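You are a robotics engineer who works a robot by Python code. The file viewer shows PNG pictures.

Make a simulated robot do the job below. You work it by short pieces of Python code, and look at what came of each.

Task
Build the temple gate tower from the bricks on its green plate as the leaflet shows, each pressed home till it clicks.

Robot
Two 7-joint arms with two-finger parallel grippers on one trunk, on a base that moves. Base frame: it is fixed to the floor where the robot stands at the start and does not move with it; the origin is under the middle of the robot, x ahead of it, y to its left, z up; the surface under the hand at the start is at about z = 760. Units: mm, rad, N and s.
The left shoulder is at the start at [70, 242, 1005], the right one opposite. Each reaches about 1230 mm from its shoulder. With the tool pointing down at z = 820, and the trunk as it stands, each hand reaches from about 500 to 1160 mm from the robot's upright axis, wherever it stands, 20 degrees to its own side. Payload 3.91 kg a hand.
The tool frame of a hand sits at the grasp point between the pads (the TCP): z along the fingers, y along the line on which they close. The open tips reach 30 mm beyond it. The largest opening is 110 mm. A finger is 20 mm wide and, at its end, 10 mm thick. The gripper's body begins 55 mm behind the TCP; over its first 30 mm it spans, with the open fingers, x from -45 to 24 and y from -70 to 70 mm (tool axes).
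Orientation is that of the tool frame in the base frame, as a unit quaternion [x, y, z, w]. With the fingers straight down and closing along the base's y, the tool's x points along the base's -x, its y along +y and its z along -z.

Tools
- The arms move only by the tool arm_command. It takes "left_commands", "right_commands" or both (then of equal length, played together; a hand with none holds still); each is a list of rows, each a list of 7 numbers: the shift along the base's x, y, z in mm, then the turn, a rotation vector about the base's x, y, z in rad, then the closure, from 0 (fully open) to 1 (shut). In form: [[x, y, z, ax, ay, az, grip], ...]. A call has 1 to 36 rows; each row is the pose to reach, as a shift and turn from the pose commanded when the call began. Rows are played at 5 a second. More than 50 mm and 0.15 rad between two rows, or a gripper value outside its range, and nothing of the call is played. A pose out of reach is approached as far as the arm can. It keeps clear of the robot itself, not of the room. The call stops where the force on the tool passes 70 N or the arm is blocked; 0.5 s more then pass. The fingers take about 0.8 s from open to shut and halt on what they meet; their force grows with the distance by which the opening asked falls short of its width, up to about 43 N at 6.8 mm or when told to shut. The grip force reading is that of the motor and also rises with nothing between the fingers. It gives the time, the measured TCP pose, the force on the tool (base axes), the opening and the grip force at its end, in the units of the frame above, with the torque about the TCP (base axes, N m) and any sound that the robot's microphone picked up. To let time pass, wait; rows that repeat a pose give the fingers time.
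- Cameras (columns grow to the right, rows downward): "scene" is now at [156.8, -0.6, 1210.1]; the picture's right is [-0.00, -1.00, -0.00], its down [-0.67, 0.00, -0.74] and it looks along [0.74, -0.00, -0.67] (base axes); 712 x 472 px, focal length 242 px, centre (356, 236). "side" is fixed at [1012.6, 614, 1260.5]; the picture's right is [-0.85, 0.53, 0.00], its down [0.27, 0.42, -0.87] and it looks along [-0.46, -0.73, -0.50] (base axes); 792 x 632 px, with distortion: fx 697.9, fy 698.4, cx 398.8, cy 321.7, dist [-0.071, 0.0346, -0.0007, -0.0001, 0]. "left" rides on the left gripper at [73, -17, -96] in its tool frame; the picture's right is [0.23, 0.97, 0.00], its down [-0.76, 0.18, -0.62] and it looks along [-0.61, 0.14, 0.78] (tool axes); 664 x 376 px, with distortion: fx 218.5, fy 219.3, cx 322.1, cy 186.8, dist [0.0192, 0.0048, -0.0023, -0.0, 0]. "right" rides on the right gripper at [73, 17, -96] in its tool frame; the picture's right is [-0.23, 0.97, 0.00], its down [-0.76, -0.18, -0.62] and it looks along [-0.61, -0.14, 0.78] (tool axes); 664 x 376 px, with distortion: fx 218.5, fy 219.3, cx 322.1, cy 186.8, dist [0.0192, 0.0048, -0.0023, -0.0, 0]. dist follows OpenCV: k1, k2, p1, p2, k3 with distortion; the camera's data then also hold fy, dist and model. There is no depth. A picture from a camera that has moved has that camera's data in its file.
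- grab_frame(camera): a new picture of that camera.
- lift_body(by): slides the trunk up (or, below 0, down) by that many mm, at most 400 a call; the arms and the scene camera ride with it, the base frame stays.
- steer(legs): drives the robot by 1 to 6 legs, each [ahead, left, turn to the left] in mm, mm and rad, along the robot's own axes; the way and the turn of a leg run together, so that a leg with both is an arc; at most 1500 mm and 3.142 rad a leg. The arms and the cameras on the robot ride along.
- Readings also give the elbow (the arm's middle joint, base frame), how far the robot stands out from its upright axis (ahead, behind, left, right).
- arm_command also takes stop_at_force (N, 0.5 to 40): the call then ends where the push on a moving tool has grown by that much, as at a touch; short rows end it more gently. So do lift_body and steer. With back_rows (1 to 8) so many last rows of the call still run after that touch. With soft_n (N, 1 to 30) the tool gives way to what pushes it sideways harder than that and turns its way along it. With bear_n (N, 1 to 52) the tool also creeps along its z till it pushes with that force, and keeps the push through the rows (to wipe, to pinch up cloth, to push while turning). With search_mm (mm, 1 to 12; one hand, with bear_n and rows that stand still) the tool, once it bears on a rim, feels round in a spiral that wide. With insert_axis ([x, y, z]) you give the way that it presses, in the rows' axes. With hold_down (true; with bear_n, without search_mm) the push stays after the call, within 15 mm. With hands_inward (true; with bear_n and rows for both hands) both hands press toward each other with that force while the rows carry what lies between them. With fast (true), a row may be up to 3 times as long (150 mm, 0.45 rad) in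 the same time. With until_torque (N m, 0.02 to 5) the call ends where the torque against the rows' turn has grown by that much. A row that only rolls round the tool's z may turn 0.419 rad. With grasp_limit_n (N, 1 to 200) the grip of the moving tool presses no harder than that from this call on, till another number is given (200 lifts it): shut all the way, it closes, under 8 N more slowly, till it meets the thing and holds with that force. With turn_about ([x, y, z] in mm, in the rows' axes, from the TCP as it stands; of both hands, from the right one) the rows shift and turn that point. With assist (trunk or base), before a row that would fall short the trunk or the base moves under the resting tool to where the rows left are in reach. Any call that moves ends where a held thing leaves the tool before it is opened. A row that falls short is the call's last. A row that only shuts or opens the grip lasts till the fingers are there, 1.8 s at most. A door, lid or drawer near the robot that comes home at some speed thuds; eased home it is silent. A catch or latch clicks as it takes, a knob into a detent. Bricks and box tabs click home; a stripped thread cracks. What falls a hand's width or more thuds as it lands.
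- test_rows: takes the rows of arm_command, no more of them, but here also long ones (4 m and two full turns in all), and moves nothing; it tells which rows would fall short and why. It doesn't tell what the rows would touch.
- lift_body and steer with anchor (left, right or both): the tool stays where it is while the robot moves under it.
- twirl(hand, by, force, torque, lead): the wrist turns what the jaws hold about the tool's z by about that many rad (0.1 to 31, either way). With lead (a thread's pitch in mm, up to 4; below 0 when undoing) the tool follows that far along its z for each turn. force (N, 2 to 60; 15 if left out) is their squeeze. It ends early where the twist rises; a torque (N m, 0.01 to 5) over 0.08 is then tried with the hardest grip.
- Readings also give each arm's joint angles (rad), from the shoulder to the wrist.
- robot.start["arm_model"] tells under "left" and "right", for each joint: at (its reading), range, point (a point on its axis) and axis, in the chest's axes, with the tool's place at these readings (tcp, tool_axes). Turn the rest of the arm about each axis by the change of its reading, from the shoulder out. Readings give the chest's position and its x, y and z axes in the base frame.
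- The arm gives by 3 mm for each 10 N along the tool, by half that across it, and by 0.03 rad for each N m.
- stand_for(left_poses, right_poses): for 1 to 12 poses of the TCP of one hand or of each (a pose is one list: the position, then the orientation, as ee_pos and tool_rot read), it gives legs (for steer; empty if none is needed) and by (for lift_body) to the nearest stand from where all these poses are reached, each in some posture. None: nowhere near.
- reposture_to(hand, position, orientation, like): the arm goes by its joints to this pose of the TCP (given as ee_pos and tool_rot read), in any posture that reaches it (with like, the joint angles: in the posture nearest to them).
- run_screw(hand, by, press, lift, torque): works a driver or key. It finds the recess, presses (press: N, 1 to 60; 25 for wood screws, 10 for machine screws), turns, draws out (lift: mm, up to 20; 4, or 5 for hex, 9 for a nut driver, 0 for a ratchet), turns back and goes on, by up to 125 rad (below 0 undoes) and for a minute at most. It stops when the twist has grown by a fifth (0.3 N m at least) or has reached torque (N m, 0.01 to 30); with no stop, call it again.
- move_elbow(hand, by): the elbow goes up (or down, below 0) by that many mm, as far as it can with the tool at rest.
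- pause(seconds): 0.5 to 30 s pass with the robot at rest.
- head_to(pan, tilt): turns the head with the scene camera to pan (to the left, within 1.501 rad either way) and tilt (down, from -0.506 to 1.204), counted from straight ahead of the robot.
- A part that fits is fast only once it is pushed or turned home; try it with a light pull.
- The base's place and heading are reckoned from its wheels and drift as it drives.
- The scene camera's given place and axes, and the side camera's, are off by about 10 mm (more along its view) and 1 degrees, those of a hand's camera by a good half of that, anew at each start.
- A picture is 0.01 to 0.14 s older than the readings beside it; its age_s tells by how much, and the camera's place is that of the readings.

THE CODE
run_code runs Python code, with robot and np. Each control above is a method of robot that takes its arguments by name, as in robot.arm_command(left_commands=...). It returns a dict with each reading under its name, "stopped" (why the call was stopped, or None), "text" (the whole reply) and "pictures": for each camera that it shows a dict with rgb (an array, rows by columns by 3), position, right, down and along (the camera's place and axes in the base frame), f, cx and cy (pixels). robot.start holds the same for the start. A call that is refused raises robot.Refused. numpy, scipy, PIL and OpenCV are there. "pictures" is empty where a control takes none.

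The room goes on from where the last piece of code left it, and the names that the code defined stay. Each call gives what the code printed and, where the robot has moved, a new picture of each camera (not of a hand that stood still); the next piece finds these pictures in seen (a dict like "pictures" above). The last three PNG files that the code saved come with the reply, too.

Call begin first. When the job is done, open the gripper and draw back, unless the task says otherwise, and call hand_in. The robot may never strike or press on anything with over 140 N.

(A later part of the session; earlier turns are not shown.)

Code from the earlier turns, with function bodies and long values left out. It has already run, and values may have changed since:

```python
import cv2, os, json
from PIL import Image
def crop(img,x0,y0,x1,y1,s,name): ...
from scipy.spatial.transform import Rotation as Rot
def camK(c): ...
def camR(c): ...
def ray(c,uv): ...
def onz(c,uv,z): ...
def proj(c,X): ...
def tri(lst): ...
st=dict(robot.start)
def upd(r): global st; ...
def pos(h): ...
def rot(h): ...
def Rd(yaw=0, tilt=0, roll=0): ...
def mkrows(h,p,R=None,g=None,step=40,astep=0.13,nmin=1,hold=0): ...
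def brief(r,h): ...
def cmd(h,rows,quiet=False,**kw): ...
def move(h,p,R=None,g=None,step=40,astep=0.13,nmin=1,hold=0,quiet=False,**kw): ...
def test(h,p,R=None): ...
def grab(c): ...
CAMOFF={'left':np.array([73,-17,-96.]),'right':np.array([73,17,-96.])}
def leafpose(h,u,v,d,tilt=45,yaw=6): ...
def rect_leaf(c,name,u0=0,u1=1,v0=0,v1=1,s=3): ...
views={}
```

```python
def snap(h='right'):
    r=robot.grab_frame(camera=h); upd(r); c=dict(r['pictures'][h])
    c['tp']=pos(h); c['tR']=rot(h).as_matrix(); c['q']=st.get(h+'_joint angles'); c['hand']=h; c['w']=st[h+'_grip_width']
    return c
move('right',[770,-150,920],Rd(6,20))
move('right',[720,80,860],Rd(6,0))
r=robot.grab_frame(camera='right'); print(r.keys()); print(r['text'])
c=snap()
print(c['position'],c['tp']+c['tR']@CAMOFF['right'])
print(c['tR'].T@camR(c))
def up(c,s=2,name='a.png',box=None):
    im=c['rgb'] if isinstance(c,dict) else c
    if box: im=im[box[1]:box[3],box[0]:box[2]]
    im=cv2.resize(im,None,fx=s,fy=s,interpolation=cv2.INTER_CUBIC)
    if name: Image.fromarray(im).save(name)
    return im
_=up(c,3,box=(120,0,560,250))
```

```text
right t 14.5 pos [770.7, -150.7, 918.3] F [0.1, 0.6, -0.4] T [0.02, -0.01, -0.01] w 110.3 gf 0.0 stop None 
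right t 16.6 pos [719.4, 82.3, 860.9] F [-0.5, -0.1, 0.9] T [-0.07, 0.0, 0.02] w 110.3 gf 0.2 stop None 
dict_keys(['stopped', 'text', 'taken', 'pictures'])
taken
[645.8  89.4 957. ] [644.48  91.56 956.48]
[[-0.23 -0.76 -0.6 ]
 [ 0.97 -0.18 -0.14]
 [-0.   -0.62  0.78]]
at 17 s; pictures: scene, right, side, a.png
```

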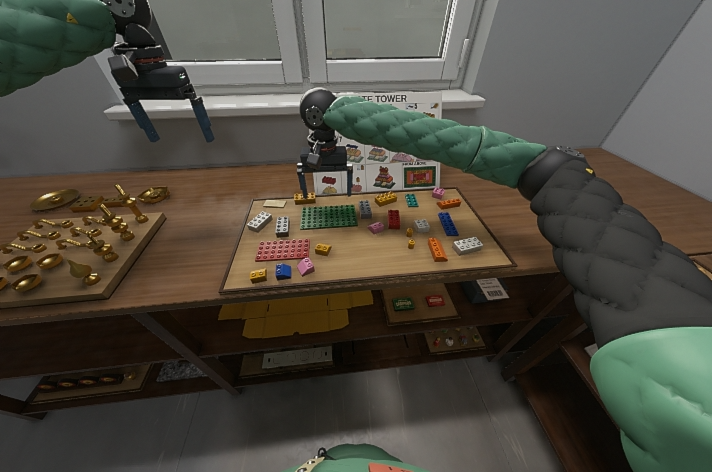

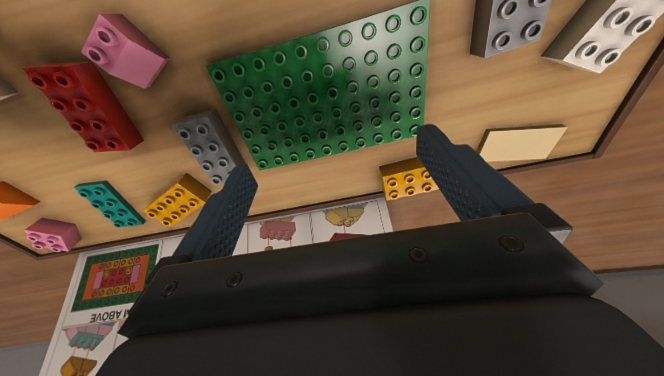

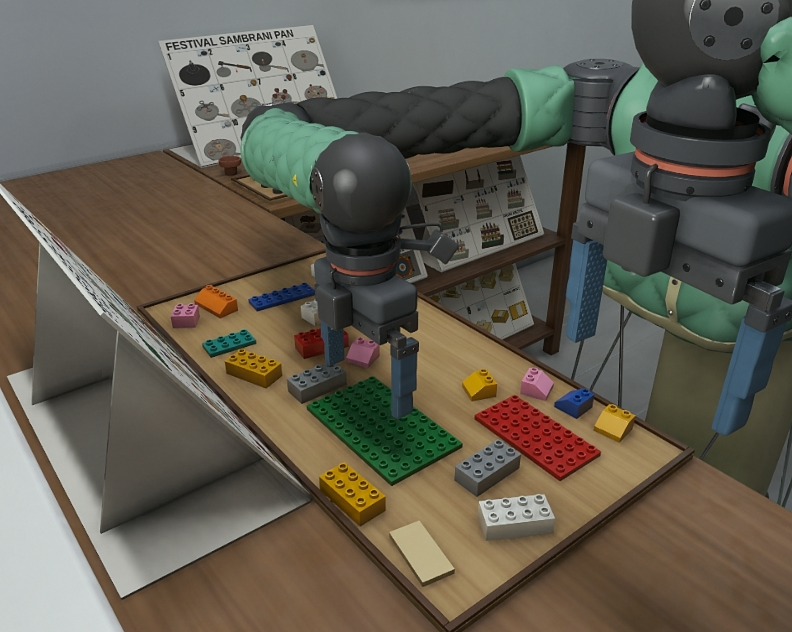

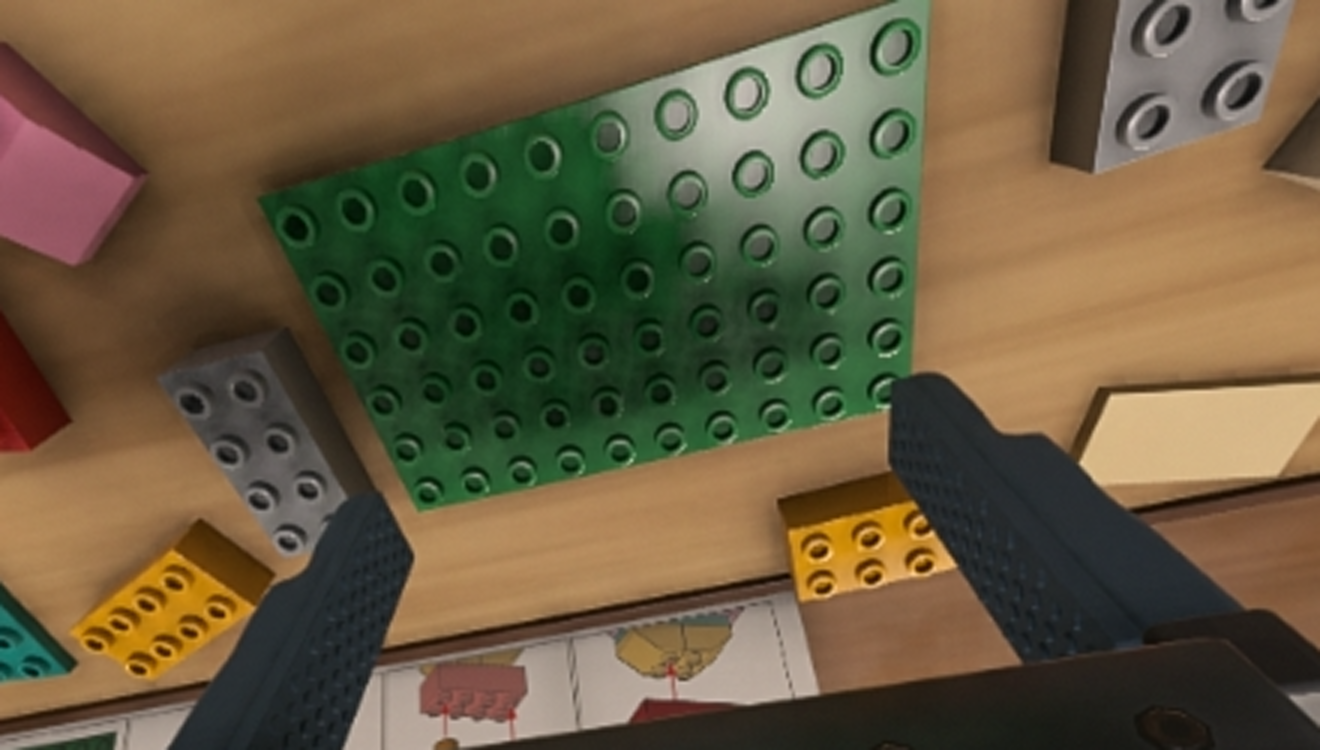

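```python
def settle(t=0.5):
    return upd(robot.pause(seconds=t))
def snap(h='right',wait=0.5):
    if wait: settle(wait)
    r=robot.grab_frame(camera=h); c=dict(r['pictures'][h])
    c['tp']=pos(h); c['tR']=rot(h).as_matrix(); c['q']=st.get(h+'_joint angles'); c['hand']=h; c['w']=st[h+'_grip_width']
    return c
PC=np.array([700,80,770.])
cal=[]
def lookpose(target,yaw,tilt,dist,ang=20,side=0):
    # target is seen 'ang' deg from tool z, at dist from the camera
    R=Rd(yaw,tilt)
    a=np.radians(ang)
    t=CAMOFF['right']+dist*np.array([-np.sin(a),0,np.cos(a)])+np.array([0,side-10,0])
    return np.array(target)-R.apply(t),R
for (yaw,tilt,dist,ang) in [(6,0,200,20),(6,-15,190,22),(6,20,210,22),(6,0,270,18),(50,0,210,20),(96,0,200,20),(96,0,260,16),(96,15,210,22)]:
    p,R=lookpose(PC,yaw,tilt,dist,ang)
    move('right',p,R,quiet=True)
    c=snap(); cal.append(c)
    print(p,c['tp'],np.degrees((Rot.from_matrix(c['tR'])*R.inv()).as_rotvec()),c['q'], (c['position']-c['tp'])@c['tR'])
Image.fromarray(np.vstack([np.hstack([c['rgb'][:260] for c in cal[i:i+2]]) for i in range(0,8,2)])).save('a.png')
```

```text
[705.3   73.52 861.94] [704.7  70.8 861.2] [ 0.23 -0.1   0.19] [1.527, 0.386, -1.381, 1.81, 1.562, -1.742, 1.311] [ 72.36  16.6  -97.4 ]
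[723.12  75.39 846.96] [724.9  76.4 848. ] [-0.15  0.3   0.03] [1.566, 0.34, -1.459, 1.635, 1.815, -1.772, 1.229] [ 72.93  17.84 -94.64]
[661.86  68.95 860.82] [659.9  68.2 860.7] [ 0.1   0.18 -0.04] [1.641, 0.445, -1.525, 2.059, 1.306, -1.581, 1.504] [ 72.44  16.46 -95.51]
[690.35  71.95 930.79] [692.1  72.1 930.7] [ 0.01 -0.23  0.19] [1.669, 0.389, -1.419, 1.815, 1.691, -1.728, 1.335] [ 73.17  16.4  -96.5 ]
[706.12  76.4  871.34] [705.1  75.2 871.5] [-0.1  -0.05 -0.2 ] [1.611, 0.386, -1.459, 1.803, 1.627, -1.681, 0.55] [ 72.89  17.5  -96.27]
[706.48  85.3  861.94] [705.9  87.3 862.4] [ 0.09 -0.08  0.08] [1.58, 0.365, -1.44, 1.789, 1.599, -1.695, -0.25] [ 72.94  17.29 -96.52]
[706.82  82.06 923.93] [708.5  81.8 923.8] [ 0.09 -0.08  0.08] [1.649, 0.365, -1.403, 1.768, 1.674, -1.744, -0.257] [ 72.78  18.78 -95.93]
[710.2   49.88 863.88] [708.4  48.8 863.8] [-0.04  0.2  -0.09] [1.485, 0.503, -1.337, 1.862, 1.632, -1.525, -0.321] [ 72.67  16.93 -95.48]
at 30 s; pictures: scene, right, side, a.png
```

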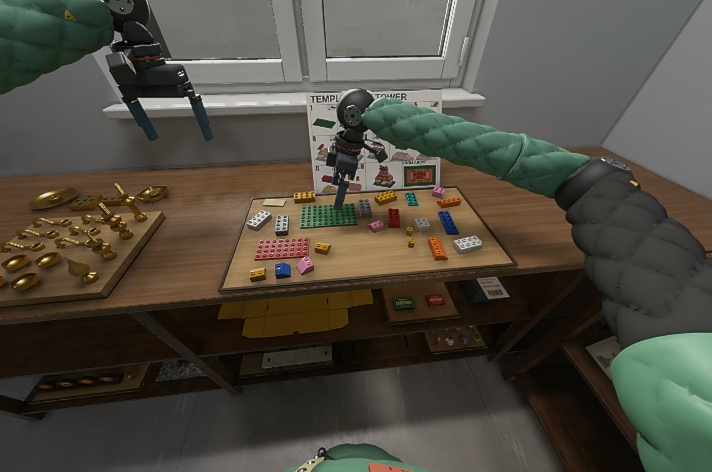

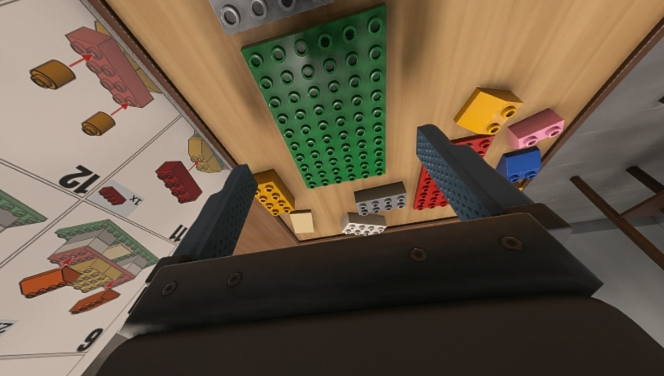

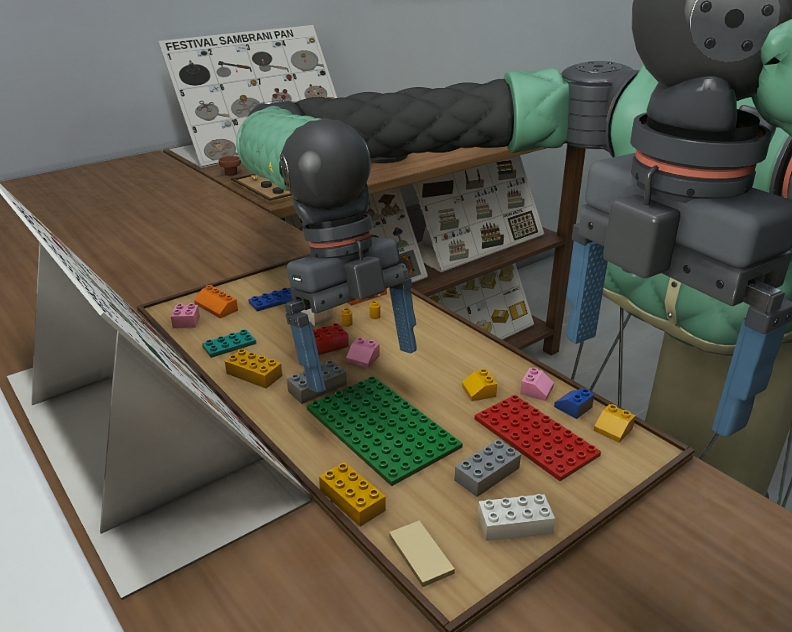

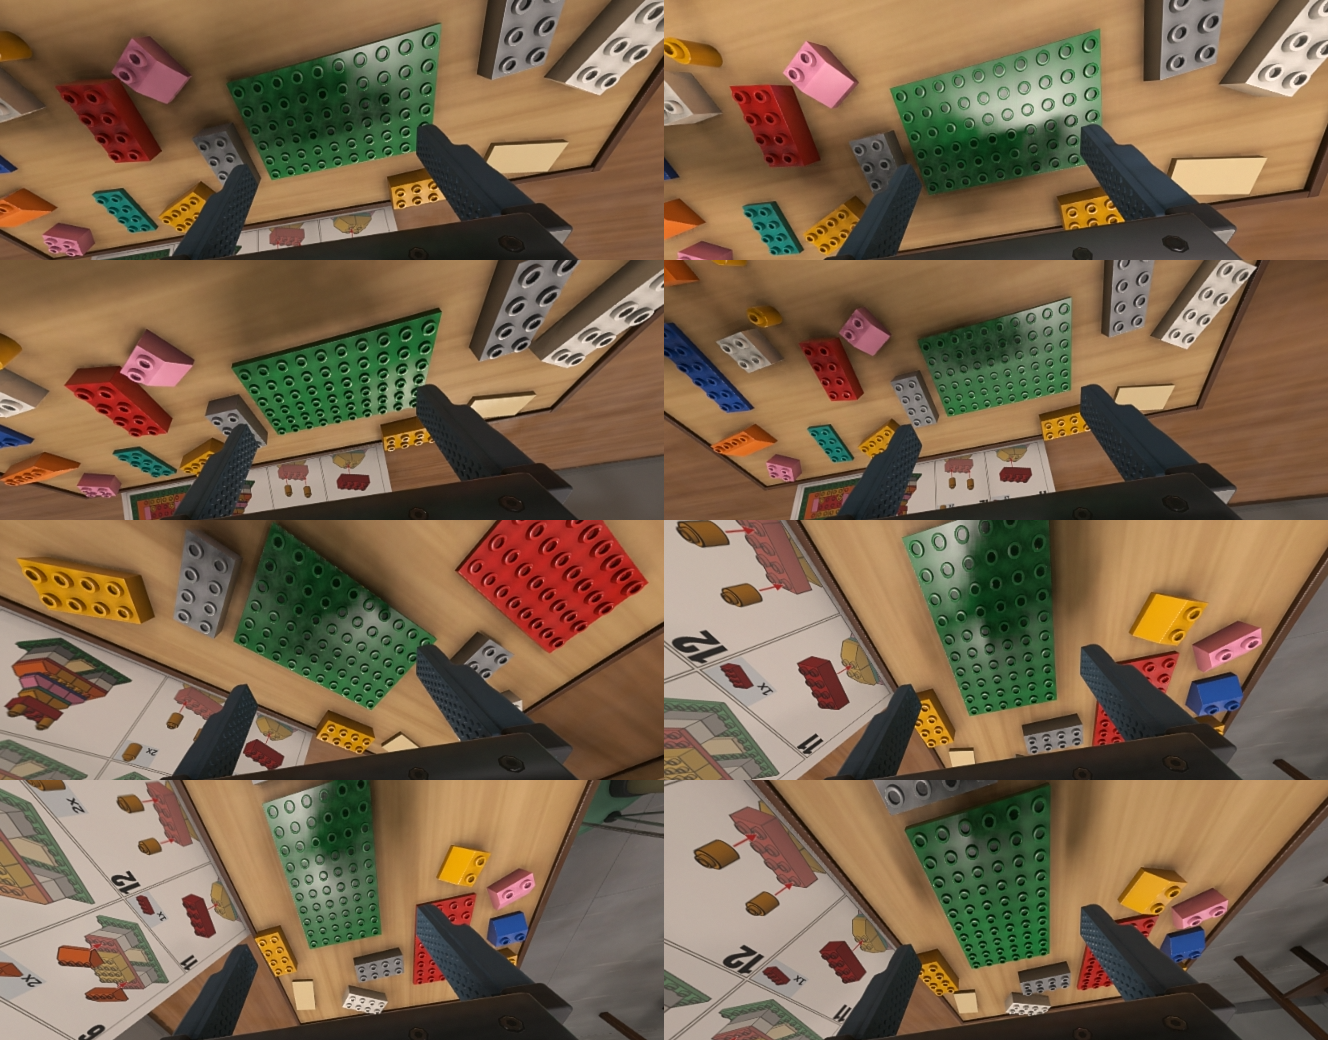

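```python
from scipy.spatial import ConvexHull
from scipy.optimize import least_squares
from scipy.ndimage import map_coordinates, gaussian_filter
PITCH=16.0; GAP=0.2; HB=19.2; HP=6.4; SR=4.8; SH=3.6
def T(R=None,p=(0,0,0)):
    M=np.eye(4)
    if R is not None: M[:3,:3]=R.as_matrix() if isinstance(R,Rot) else R
    M[:3,3]=p; return M
def Tz(x,y,z,yaw): return T(Rot.from_euler('z',yaw,degrees=True),(x,y,z))
def Tv(v): return T(Rot.from_rotvec(np.radians(v[3:6])),v[:3])
def vT(M): return np.r_[M[:3,3],np.degrees(Rot.from_matrix(M[:3,:3]).as_rotvec())]
def ap(M,X): return np.asarray(X,float)@M[:3,:3].T+M[:3,3]
inv=np.linalg.inv
class Shape:
    def __init__(s,verts,studs=(),h=0,edges=True):
        s.v=np.array(verts,float); hull=ConvexHull(s.v)
        eq=[]
        for e in hull.equations:
            if not any(np.allclose(e,f,atol=1e-5) for f in eq): eq.append(e)
        s.eq=np.array(eq); s.studs=np.array(studs,float).reshape(-1,2); s.h=h
        on=np.abs(s.v@s.eq[:,:3].T+s.eq[:,3])<1e-4
        s.e=[(i,j,np.where(on[i]&on[j])[0]) for i in range(len(s.v)) for j in range(i) if (on[i]&on[j]).sum()>=2]
    def samples(s,d=1.5):
        P=[];Tn=[];F=[];I=[]
        for k,(i,j,f) in enumerate(s.e):
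            a,b=s.v[i],s.v[j];Ln_=np.linalg.norm(b-a)
            for t in np.arange(1.8,Ln_-1.7,d):
                P.append(a+(b-a)*t/Ln_);Tn.append((b-a)/Ln_);F.append(f[:2]);I.append(k)
        return np.array(P),np.array(Tn),np.array(F),np.array(I)
    def blocks(s,o,X,m=0.0,stud=True,body=True):
        # segment o->X (local frame) hits the solid grown by m (ignoring the last 1 mm)
        d=X-o;Ln_=np.linalg.norm(d,axis=1);tmax=1-(1.0+m)/Ln_
        hit=np.zeros(len(X),bool)
        if body:
            den=d@s.eq[:,:3].T;num=-(s.eq[:,:3]@o+s.eq[:,3]-m)
            with np.errstate(divide='ignore',invalid='ignore'): t=num/den
            t0=np.where(den<0,t,-np.inf).max(1);t1=np.where(den>0,t,np.inf).min(1)
            hit=(np.maximum(t0,0)<np.minimum(t1,tmax))
        if stud and len(s.studs):
            for zz in (s.h+SH,s.h+SH*.5):
                t=(zz-o[2])/d[:,2];Q=o[:2]+d[:,:2]*t[:,None]
                dd=np.linalg.norm(Q[:,None]-s.studs[None],axis=2).min(1)
                hit|=(dd<SR+max(m,0.8))&(t<1)&(t>0)
        return hit
def boxv(x0,x1,y0,y1,z0,z1): return [(x,y,z) for x in(x0,x1) for y in(y0,y1) for z in(z0,z1)]
def grid(nx,ny): return [((i-(nx-1)/2)*PITCH,(j-(ny-1)/2)*PITCH) for i in range(nx) for j in range(ny)]
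def brick(nx,ny,h,studs=True):
    a,b=nx*PITCH/2-GAP,ny*PITCH/2-GAP
    return Shape(boxv(-a,a,-b,b,0,h),grid(nx,ny) if studs else (),h)
def slope(nx,lip=3.4):
    # long axis x (nx studs); tall side at -y, slopes down toward +y
    a,b=nx*PITCH/2-GAP,PITCH-GAP
    v=[(x,y,z) for x in(-a,a) for y,z in[(-b,0),(-b,HB),(0,HB),(b,lip),(b,0)]]
    return Shape(v,[(x,y) for x,y in grid(nx,2) if y<0],HB)
def gripshapes(w):
    out=[]
    for sg in(1,-1):
        out.append(Shape(boxv(-10,10,sg*w/2,sg*(w/2+10),5,30)))
        out.append(Shape(boxv(-11,11,sg*w/2,sg*(w/2+18),-60,10)))
    out.append(Shape(boxv(-45,26,-80,80,-90,-52)))
    return out
def pcam(c,Y):
    K,D=camK(c);x=Y[:,0]/Y[:,2];y=Y[:,1]/Y[:,2];r2=x*x+y*y;k=1+D[0]*r2+D[1]*r2*r2+D[4]*r2**3
    xd=x*k+2*D[2]*x*y+D[3]*(r2+2*x*x);yd=y*k+D[2]*(r2+2*y*y)+2*D[3]*x*y
    return np.c_[K[0,0]*xd+K[0,2],K[1,1]*yd+K[1,2]]
def Tcam(c): return T(camR(c),c['position'])
def Ttool(c): return T(c['tR'],c['tp'])
Rm=Rot.from_matrix([c['tR'].T@camR(c) for c in cal]).mean()
XN={'right':T(Rm,CAMOFF['right'])}   # nominal mount
XE={'right':XN['right'].copy()}      # estimated mount
print(Rm.as_matrix().round(4).tolist())
def feat(c):
    if 'ft' not in c:
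        im=c['rgb'].astype(np.float32); c['ft']=np.stack([gaussian_filter(im[...,k],0.5) for k in range(3)])
    return c['ft']
def visible(c,sh,M,occ=(),d=1.5,bottom=True,gm=2.0):
    # M: part in camera frame; occ: list of (shape, pose in camera frame)
    P,Tn,F,I=sh.samples(d);o=inv(M)[:3,3]
    fr=(sh.eq[:,:3]@o+sh.eq[:,3])>0
    ok=fr[F].any(1)
    if not bottom: ok&=P[:,2]>0.1
    Y=ap(M,P); ok&=Y[:,2]>20
    Y[:,2]=np.maximum(Y[:,2],20)
    uv=pcam(c,Y);H,W=c['rgb'].shape[:2]
    ok&=(uv[:,0]>4)&(uv[:,0]<W-5)&(uv[:,1]>4)&(uv[:,1]<H-5)
    ok&=~sh.blocks(o,P,body=False)
    for s2,M2,m in occ:
        Mi=inv(M2); ok&=~s2.blocks(Mi[:3,3],ap(Mi,Y),m)
    # drop edges of faces seen nearly edge-on (two edges within 2.5 px)
    return P[ok],Tn[ok],I[ok],(fr[F].sum(1)==1)[ok]
def gripocc(c,m=2.0):
    if 'hand' not in c: return []
    Mi=inv(XE[c['hand']]); return [(s,Mi,m) for s in gripshapes(c['w'])]
def measure(c,sh,M,occ=(),rng=3,bottom=True,d=1.5,thr=4):
    P,Tn,I,sil=visible(c,sh,M,occ,d,bottom)
    if len(P)==0: return P,np.zeros((0,2)),np.zeros((0,2)),np.zeros(0),I
    uv=pcam(c,ap(M,P));t=pcam(c,ap(M,P+Tn*0.1))-uv;t/=np.linalg.norm(t,axis=1,keepdims=True)
    n=np.c_[-t[:,1],t[:,0]]
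    s=np.arange(-rng-1,rng+1.01,0.25);ft=feat(c);prof=0
    for a in(-1,0,1):
        q=uv[:,None]+n[:,None]*s[None,:,None]+t[:,None]*a
        prof=prof+np.stack([map_coordinates(ft[k],[q[...,1],q[...,0]],order=1,mode='nearest') for k in range(3)],-1)/3
    g=prof[:,4:]-prof[:,:-4];ss=s[2:-2]
    lum=g.mean(-1,keepdims=True);G=np.sqrt((lum[...,0]**2)*1.0+((g-lum)**2).sum(-1)*1.5)
    G=gaussian_filter(G,(0,1.0))
    wgt=np.exp(-0.5*(ss/(rng*0.9))**2)
    pk=np.zeros_like(G,bool);pk[:,1:-1]=(G[:,1:-1]>G[:,:-2])&(G[:,1:-1]>=G[:,2:])
    sc=G*wgt*pk;k=sc.argmax(1).clip(1,len(ss)-2);ii=np.arange(len(k))
    a,b,cc=G[ii,k-1],G[ii,k],G[ii,k+1]
    off=ss[k]+0.25*np.clip(0.5*(a-cc)/np.minimum(a-2*b+cc,-1e-6),-1,1)
    ok=(sc[ii,k]>0)&(b>thr)
    w=np.clip(b/20,0,1)*np.where(P[:,2]<0.1,0.5,1)
    return P[ok],(uv+n*off[:,None])[ok],n[ok],w[ok],I[ok]
def eres(c,M,ms):
    P,q,n,w,I=ms
    return ((pcam(c,ap(M,P))-q)*n).sum(1)*w
def fit6(c,sh,M,occ=None,rngs=(8,5,3,2,1.5),bottom=True):
    occ=gripocc(c) if occ is None else occ
    for rg in rngs:
        ms=measure(c,sh,M,occ,rg,bottom)
        s=least_squares(lambda v:np.r_[eres(c,M@Tv(v),ms),v*0.02],np.zeros(6),loss='cauchy',f_scale=max(0.3,rg/5))
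        M=M@Tv(s.x)
    return M,ms,np.median(np.abs(eres(c,M,ms)/ms[3]))
def draw(c,items,s=3,box=None,name=None,pts=None):
    H,W=c['rgb'].shape[:2]; box=box or (0,0,W,H)
    box=(max(0,int(box[0])),max(0,int(box[1])),min(W,int(box[2])),min(H,int(box[3])))
    im=up(c,s,None,box).copy()
    f=lambda uv:((uv-box[:2]+0.5)*s-0.5)
    for sh,M,col in items:
        P,_,_,_=visible(c,sh,M,gripocc(c,0),d=2)
        if len(P):
            for u in f(pcam(c,ap(M,P))): cv2.circle(im,(int(u[0]*16),int(u[1]*16)),12,col,-1,cv2.LINE_AA,4)
        for x,y in sh.studs:
            a=np.linspace(0,2*np.pi,10,endpoint=False)
            Y=ap(M,np.c_[x+SR*np.cos(a),y+SR*np.sin(a),a*0+sh.h+SH])
            if Y[:,2].min()>20:
                for u in f(pcam(c,Y)):
                    if abs(u).max()<5000: cv2.circle(im,(int(u[0]*16),int(u[1]*16)),10,col,-1,cv2.LINE_AA,4)
    if name: Image.fromarray(im).save(name)
    return im
GREEN=brick(6,10,HP)
TG=Tz(700,80,764,6)
ims=[]
for c in cal:
    M,ms,e=fit6(c,GREEN,inv(Tcam(c))@TG,bottom=False)
    c['MG']=M; print(vT(Tcam(c)@M),len(ms[0]),round(e,2))
    ims.append(draw(c,[(GREEN,M,(255,0,255))],2.5,(190,0,460,200)))
Image.fromarray(np.vstack([np.hstack(ims[i:i+2]) for i in (0,2)])).save('a.png')
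Image.fromarray(np.vstack([np.hstack(ims[i:i+2]) for i in (4,6)])).save('b.png')
```

```text
[[-0.2273, -0.7613, -0.6072], [0.9738, -0.1778, -0.1416], [-0.0002, -0.6235, 0.7818]]
[704.7   84.02 767.28  -0.31  -0.12   6.2 ] 290 0.09
[705.05  85.93 765.    -0.06  -0.38   6.48] 299 0.08
[702.5   84.66 768.74   1.03  -2.25   7.12] 243 0.08
[705.46  84.2  767.2   -0.5   -0.03   6.2 ] 326 0.1
[700.32  86.24 766.65   0.16  -0.34   6.44] 301 0.13
[696.73  84.6  766.97   0.29  -0.11   6.42] 260 0.08
[696.12  84.35 766.17  -0.02  -0.11   6.46] 295 0.08
[698.61  75.52 769.92   0.26   7.05   6.56] 257 0.07
at 30 s; pictures: a.png, b.png
```

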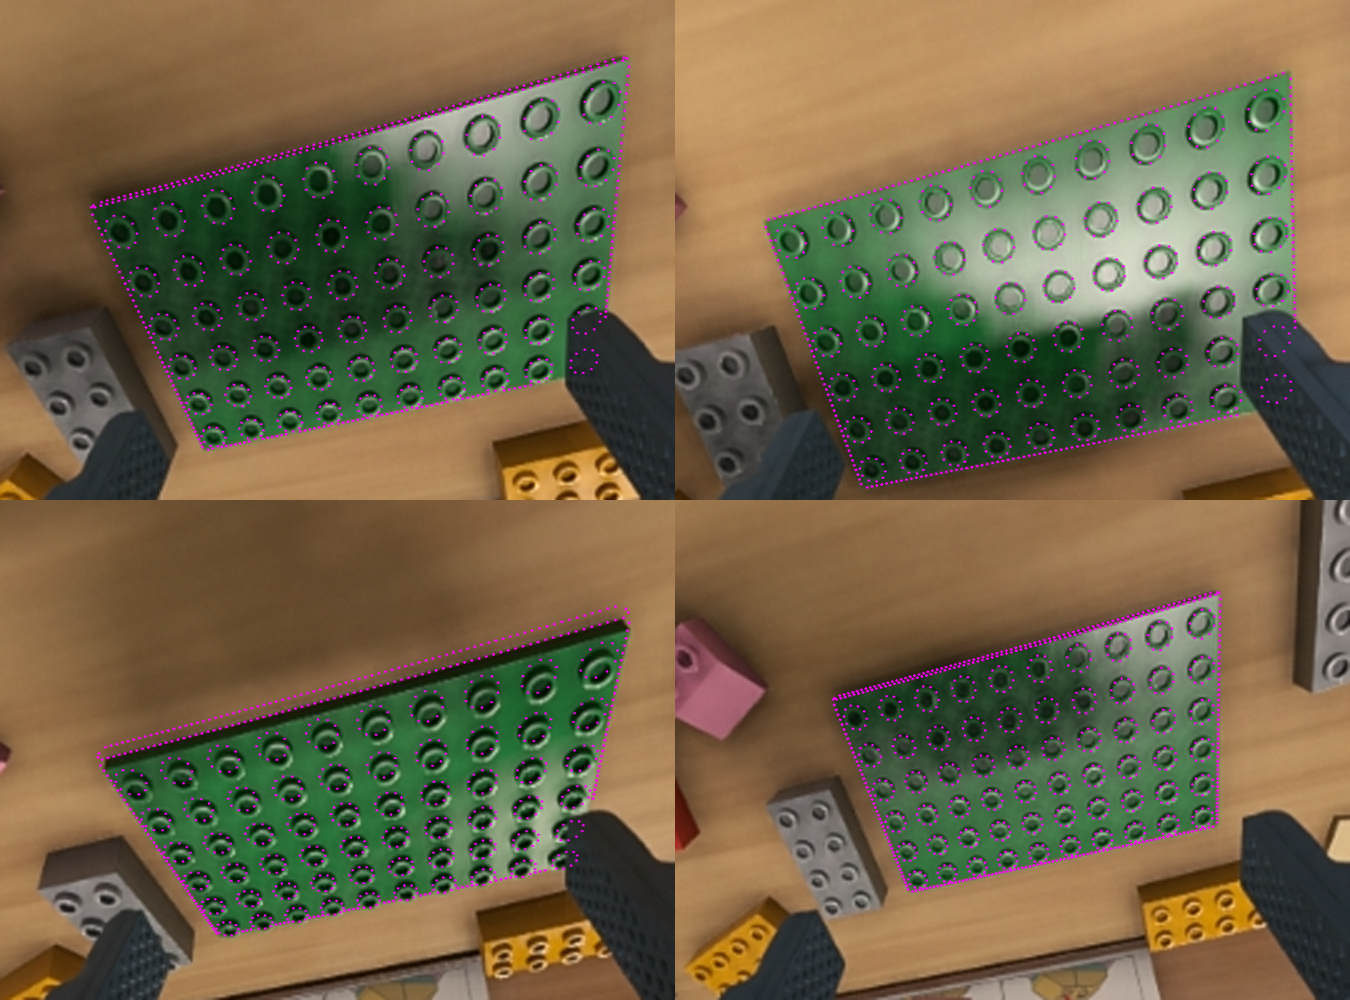

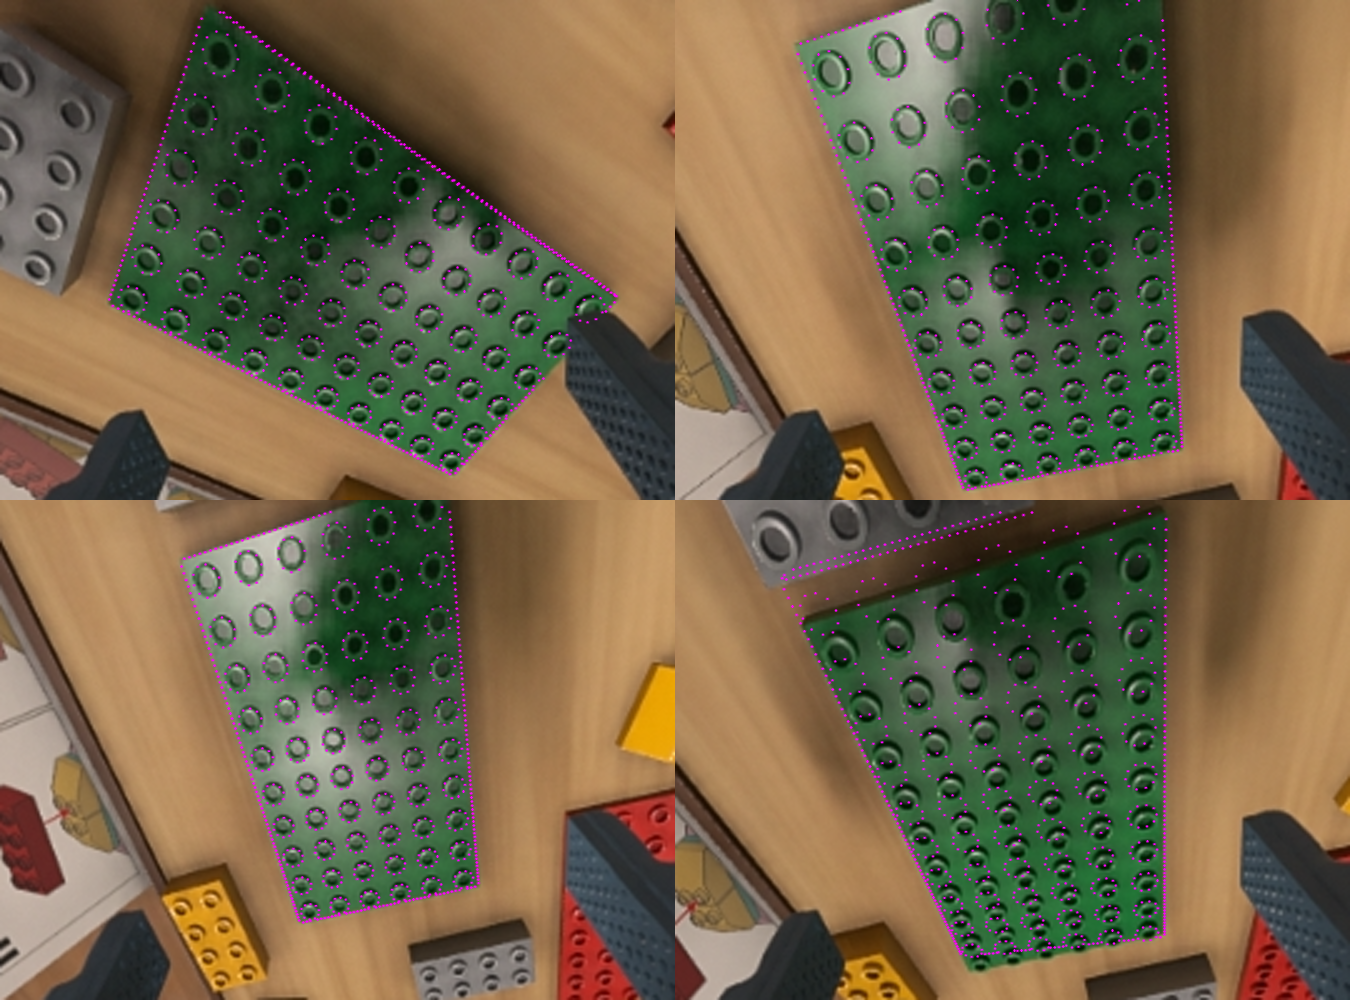

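```python
PC=np.array([701,82,771.])
for (yaw,tilt,dist,ang) in [(96,-12,200,28),(140,0,220,24),(186,0,210,20),(186,10,200,22),(96,0,215,27),(6,0,185,23),(-40,0,220,24),(-70,0,220,27),(6,0,230,20)]:
    p,R=lookpose(PC,yaw,tilt,dist,ang)
    move('right',p,R,quiet=True)
    c=snap(); cal.append(c)
    print(p,c['tp'],c['q'],st['right_elbow'])
Image.fromarray(np.vstack([np.hstack([c['rgb'][:260] for c in cal[i:i+2]]) for i in range(8,16,2)])).save('a.png')
```

```text
[708.35  79.07 854.17] [710.   80.4 854.4] [1.674, 0.312, -1.58, 1.752, 1.613, -1.777, -0.243] [594.8, -375.4, 1040.8]
[718.13  76.77 875.98] [716.9  76.6 875.1] [1.635, 0.382, -1.482, 1.772, 1.644, -1.665, -1.049] [583.4, -407.9, 1020.3]
[699.1   88.84 872.34] [700.3  87.1 872.4] [1.621, 0.367, -1.47, 1.798, 1.639, -1.674, -1.805] [588.0, -401.6, 1015.8]
[717.6   90.78 858.74] [716.   93.5 858.6] [1.583, 0.333, -1.457, 1.679, 1.751, -1.726, -1.88] [591.9, -384.3, 998.8]
[710.53  58.26 866.57] [710.5  55.3 866.7] [1.677, 0.421, -1.545, 1.806, 1.679, -1.614, -0.283] [576.7, -430.0, 1036.3]
[702.44  75.11 845.29] [703.8  75.7 845.7] [1.681, 0.389, -1.6, 1.815, 1.656, -1.559, 1.311] [579.7, -414.2, 1044.4]
[683.87  87.23 875.98] [683.   87.5 875.2] [1.735, 0.379, -1.602, 1.84, 1.714, -1.55, 2.159] [577.7, -407.4, 1072.6]
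[685.23 104.86 871.02] [685.2 104.9 871.6] [1.758, 0.344, -1.63, 1.808, 1.735, -1.532, 2.676] [583.0, -387.2, 1081.3]
[696.1   74.45 891.13] [696.8  74.  890.6] [1.726, 0.396, -1.553, 1.815, 1.724, -1.606, 1.326] [577.6, -418.3, 1060.8]
at 52 s; pictures: scene, right, side, a.png
```

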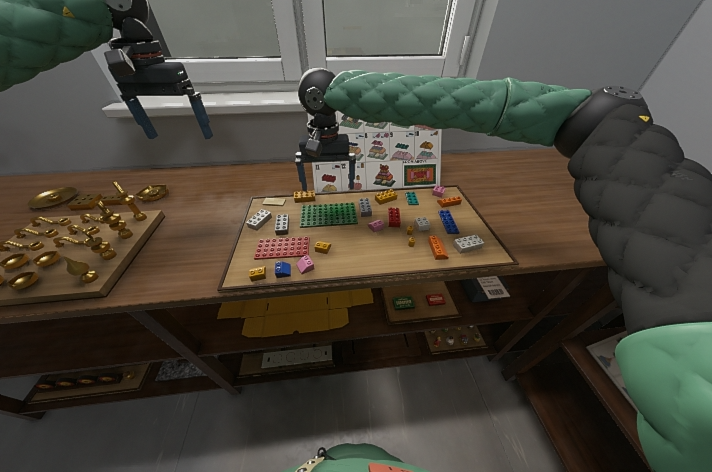

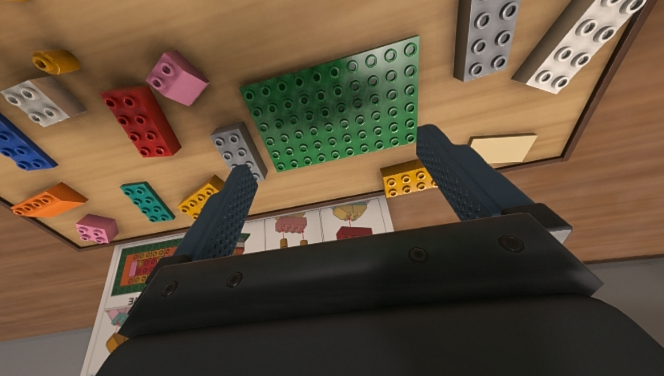

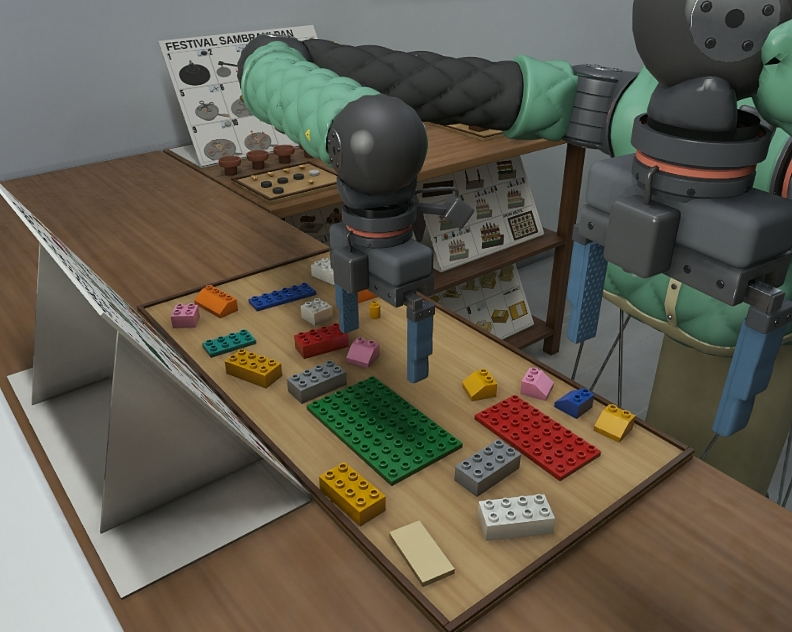

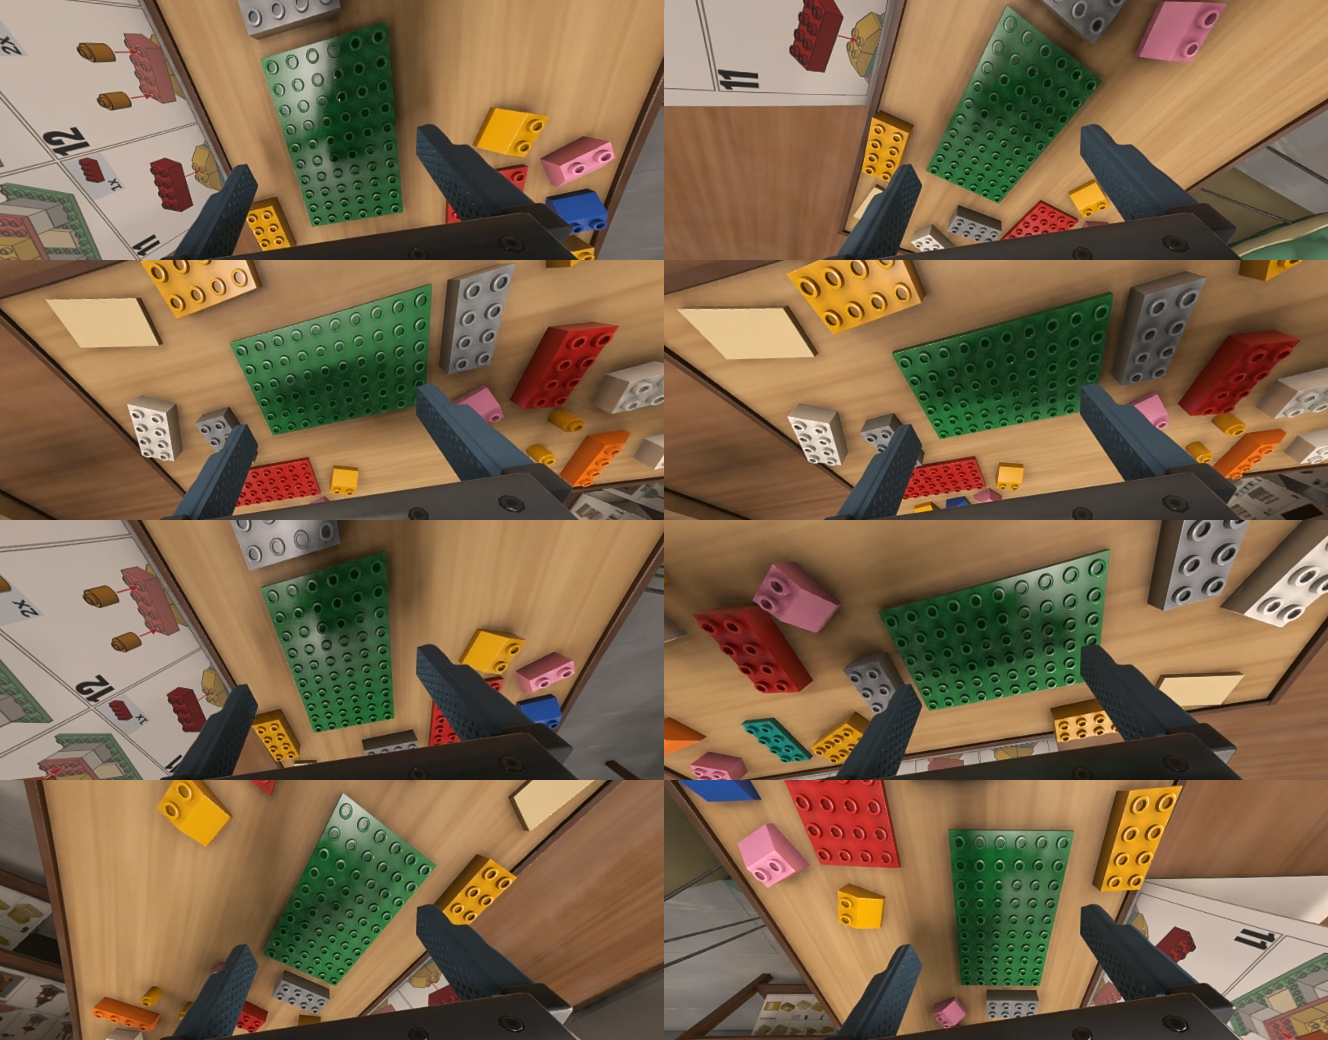

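```python
def Ttool2(c): return Tcam(c)@inv(XN[c['hand']])
def Tmean(A,B):
    return A@Tv(vT(inv(A)@B)/2)
def Tt(c): return Tmean(Ttool(c),Ttool2(c))
def he_solve(cs,f):
    def res(v):
        X=XN['right']@Tv(v[:6]);G=Tz(*v[6:10]);out=[]
        for c in cs:
            Tv_=G@inv(c['MG'])@inv(X)   # tool pose from vision
            e=vT(inv(f(c))@Tv_); out+= list(e[:3]/0.8)+list(e[3:]/0.25)
        return np.array(out)
    s=least_squares(res,np.r_[np.zeros(6),701,82,765,6.3],loss='soft_l1')
    return s
s=he_solve([cal[i] for i in(0,1,3,4,5,6)],Tt); print(s.x)
for it in range(3):
    XE['right']=XN['right']@Tv(s.x[:6]);TG=Tz(*s.x[6:10])
    for c in cal:
        c['MG'],c['ms'],e=fit6(c,GREEN,inv(Tt(c)@XE['right'])@TG,rngs=(3,2,1.5,1.2))
    s=he_solve(cal,Tt); print(s.x, s.fun.reshape(-1,6).std(0)*[.8,.8,.8,.25,.25,.25])
for f in (Ttool,Ttool2):
    s_=he_solve(cal,f); print(s_.x, s_.fun.reshape(-1,6).std(0)*[.8,.8,.8,.25,.25,.25])
print(s.fun.reshape(-1,6)*[.8,.8,.8,.25,.25,.25])
print(vT(XE['right']))
ims=[draw(cal[i],[(GREEN,cal[i]['MG'],(255,0,255))],2.8,(210,10,460,190)) for i in (2,7,11,13)]
Image.fromarray(np.vstack([np.hstack(ims[i:i+2]) for i in (0,2)])).save('a.png')
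```

```text
[ -4.67  -2.27  -0.85   0.25  -0.12   0.43 701.24  80.93 765.62   5.98]
[ -4.52  -1.28  -1.63   0.32  -0.2    0.27 701.52  80.67 766.55   6.08] [0.54 0.75 0.24 0.34 0.16 0.1 ]
[ -4.52  -1.3   -1.61   0.32  -0.2    0.27 701.52  80.67 766.53   6.08] [0.54 0.75 0.24 0.34 0.16 0.1 ]
[ -4.52  -1.3   -1.61   0.32  -0.2    0.27 701.52  80.67 766.53   6.08] [0.54 0.75 0.24 0.34 0.16 0.1 ]
[ -4.22  -1.59  -1.15   0.33  -0.27   0.37 701.51  80.71 765.88   5.96] [0.63 0.89 0.39 0.34 0.16 0.1 ]
[ -4.91  -1.09  -2.11   0.3   -0.14   0.19 701.53  80.48 767.13   6.17] [0.61 0.79 0.4  0.34 0.17 0.13]
[[-0.42  0.64  0.15 -0.09 -0.16 -0.17]
 [ 0.19 -0.57  0.28 -0.13  0.01  0.08]
 [-0.24  0.07 -0.12  0.11  0.08  0.03]
 [ 0.85 -0.38  0.34 -0.23 -0.34 -0.12]
 [-0.48  0.26 -0.02  0.13 -0.08 -0.06]
 [ 0.46 -0.27  0.33 -0.04  0.04  0.05]
 [ 0.82 -0.09 -0.15 -0.09 -0.25  0.09]
 [-0.14 -0.52 -0.11 -0.19  0.21  0.1 ]
 [-0.22  2.1   0.26  1.24 -0.03  0.26]
 [-0.17  0.46 -0.46  0.01  0.25 -0.09]
 [-0.83 -1.19 -0.02  0.22 -0.01  0.04]
 [ 0.57  0.38  0.06  0.16  0.16  0.  ]
 [-0.78 -0.85 -0.14 -0.07  0.13 -0.  ]
 [ 0.47  0.42  0.34 -0.22 -0.21 -0.1 ]
 [-0.71  0.27 -0.2   0.21  0.02  0.01]
 [ 0.07  0.59 -0.32  0.18  0.08  0.02]
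 [ 0.68 -0.82 -0.18 -0.29 -0.03 -0.12]]
[ 75.99  13.06 -96.45 -27.14 -34.37  99.15]
at 52 s; pictures: a.png
```

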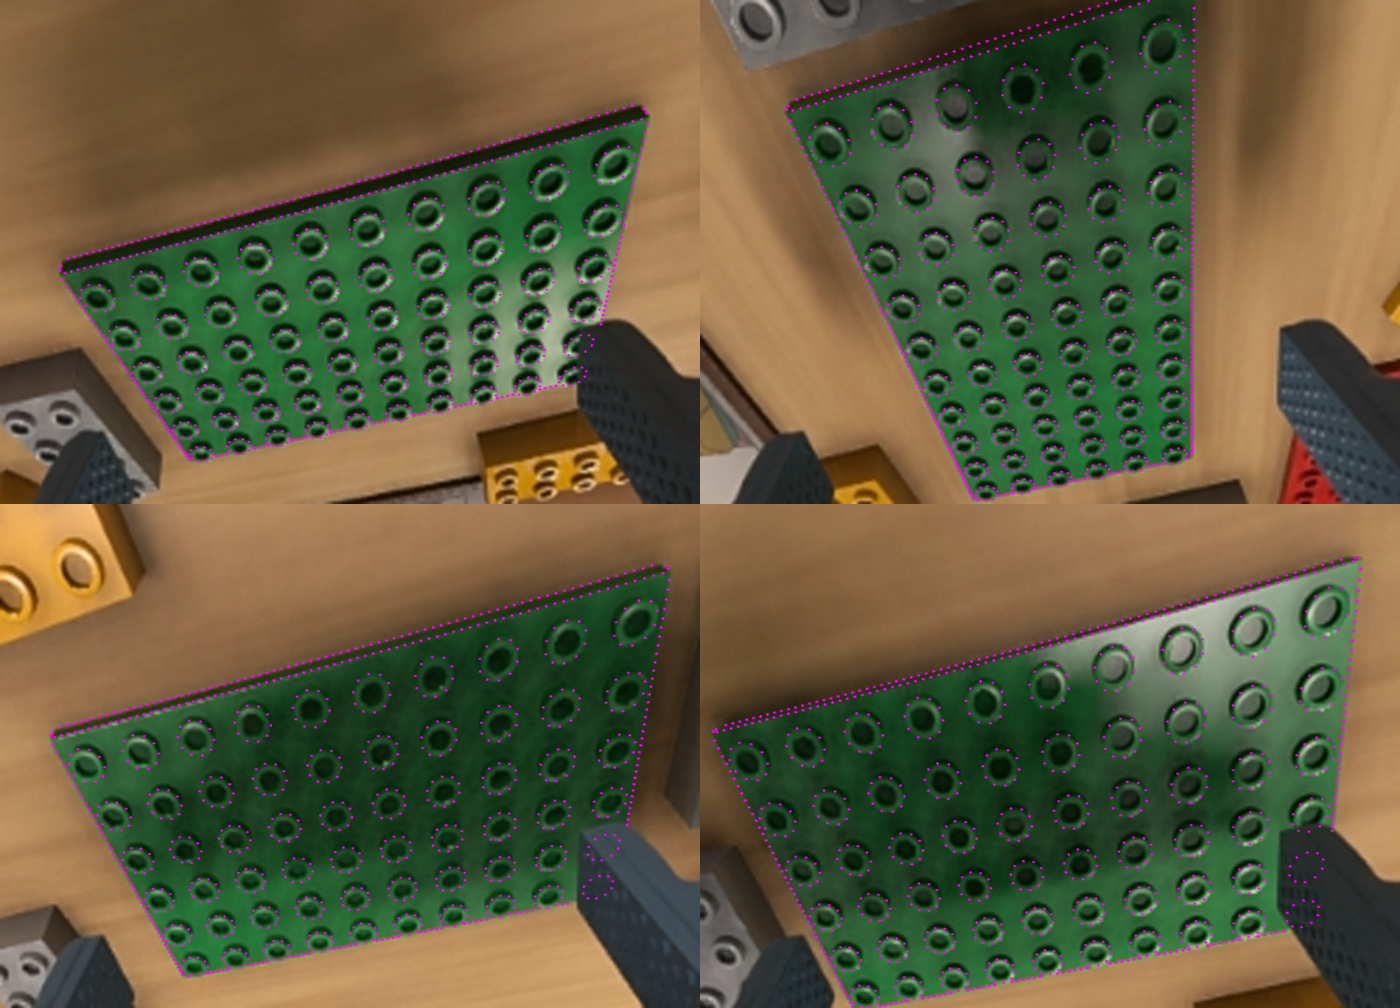

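```python
def BA(cs,x0):
    n=len(cs)
    def res(v):
        X=XN['right']@Tv(v[:6]);G=Tz(*v[6:10])@Tv(np.r_[0,0,0,v[10:12],0]);out=[v[10:12]/0.2]
        for i,c in enumerate(cs):
            dv=v[12+6*i:18+6*i]
            M=inv(c['Tt']@Tv(dv)@X)@G
            e=eres(c,M,c['ms'])/0.8
            out+=[e,dv[:3]/0.45,dv[3:]/0.1]
        return np.concatenate(out)
    return least_squares(res,x0,loss='soft_l1',f_scale=1.0)
for c in cal: c['Tt']=Tt(c)
x=np.r_[s.x,0,0,np.zeros(6*len(cal))]
for it in range(2):
    sb=BA(cal,x);x=sb.x
    XE['right']=XN['right']@Tv(x[:6]);TG=Tz(*x[6:10])
    print(x[:12],x[12:].reshape(-1,6).std(0))
    for i,c in enumerate(cal):
        c['MG']=inv(c['Tt']@Tv(x[12+6*i:18+6*i])@XE['right'])@TG@Tv(np.r_[0,0,0,x[10:12],0])
        c['ms']=measure(c,GREEN,c['MG'],gripocc(c),1.5)
print(vT(XE['right']))
print([round(float(np.median(np.abs(eres(c,c['MG'],c['ms'])/c['ms'][3]))),2) for c in cal])
def drawfing(c,s=6,box=(170,100,520,270),name=None):
    im=up(c,s,None,box).astype(np.float32); im=(255*(im/255)**0.6).clip(0,255).astype(np.uint8).copy()
    w=c['w']
    for sg in(1,-1):
        pts=np.array([(x,sg*(w/2+y),z) for x in(-10,10) for y in(0,10) for z in(30,20,10,0,-10,-20,-30)])
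        for u in (pcam(c,ap(inv(XE[c['hand']]),pts))-box[:2]+0.5)*s-0.5: cv2.circle(im,(int(u[0]*16),int(u[1]*16)),24,(255,255,0),-1,cv2.LINE_AA,4)
    if name: Image.fromarray(im).save(name)
    return im
_=drawfing(cal[1],4.4,name='a.png')
```

```text
[ -4.53  -1.1   -1.7    0.35  -0.19   0.24 701.45  80.58 766.63   6.1   -0.02   0.06] [0.44 0.48 0.19 0.03 0.04 0.06]
[ -4.6   -1.12  -1.69   0.35  -0.17   0.24 701.46  80.58 766.6    6.12  -0.02   0.07] [0.44 0.48 0.2  0.03 0.03 0.07]
[ 75.92  12.95 -96.62 -27.13 -34.32  99.11]
[0.17, 0.08, 0.14, 0.2, 0.17, 0.09, 0.08, 0.07, 0.09, 0.15, 0.09, 0.17, 0.12, 0.17, 0.17, 0.11, 0.19]
at 52 s; pictures: a.png
```

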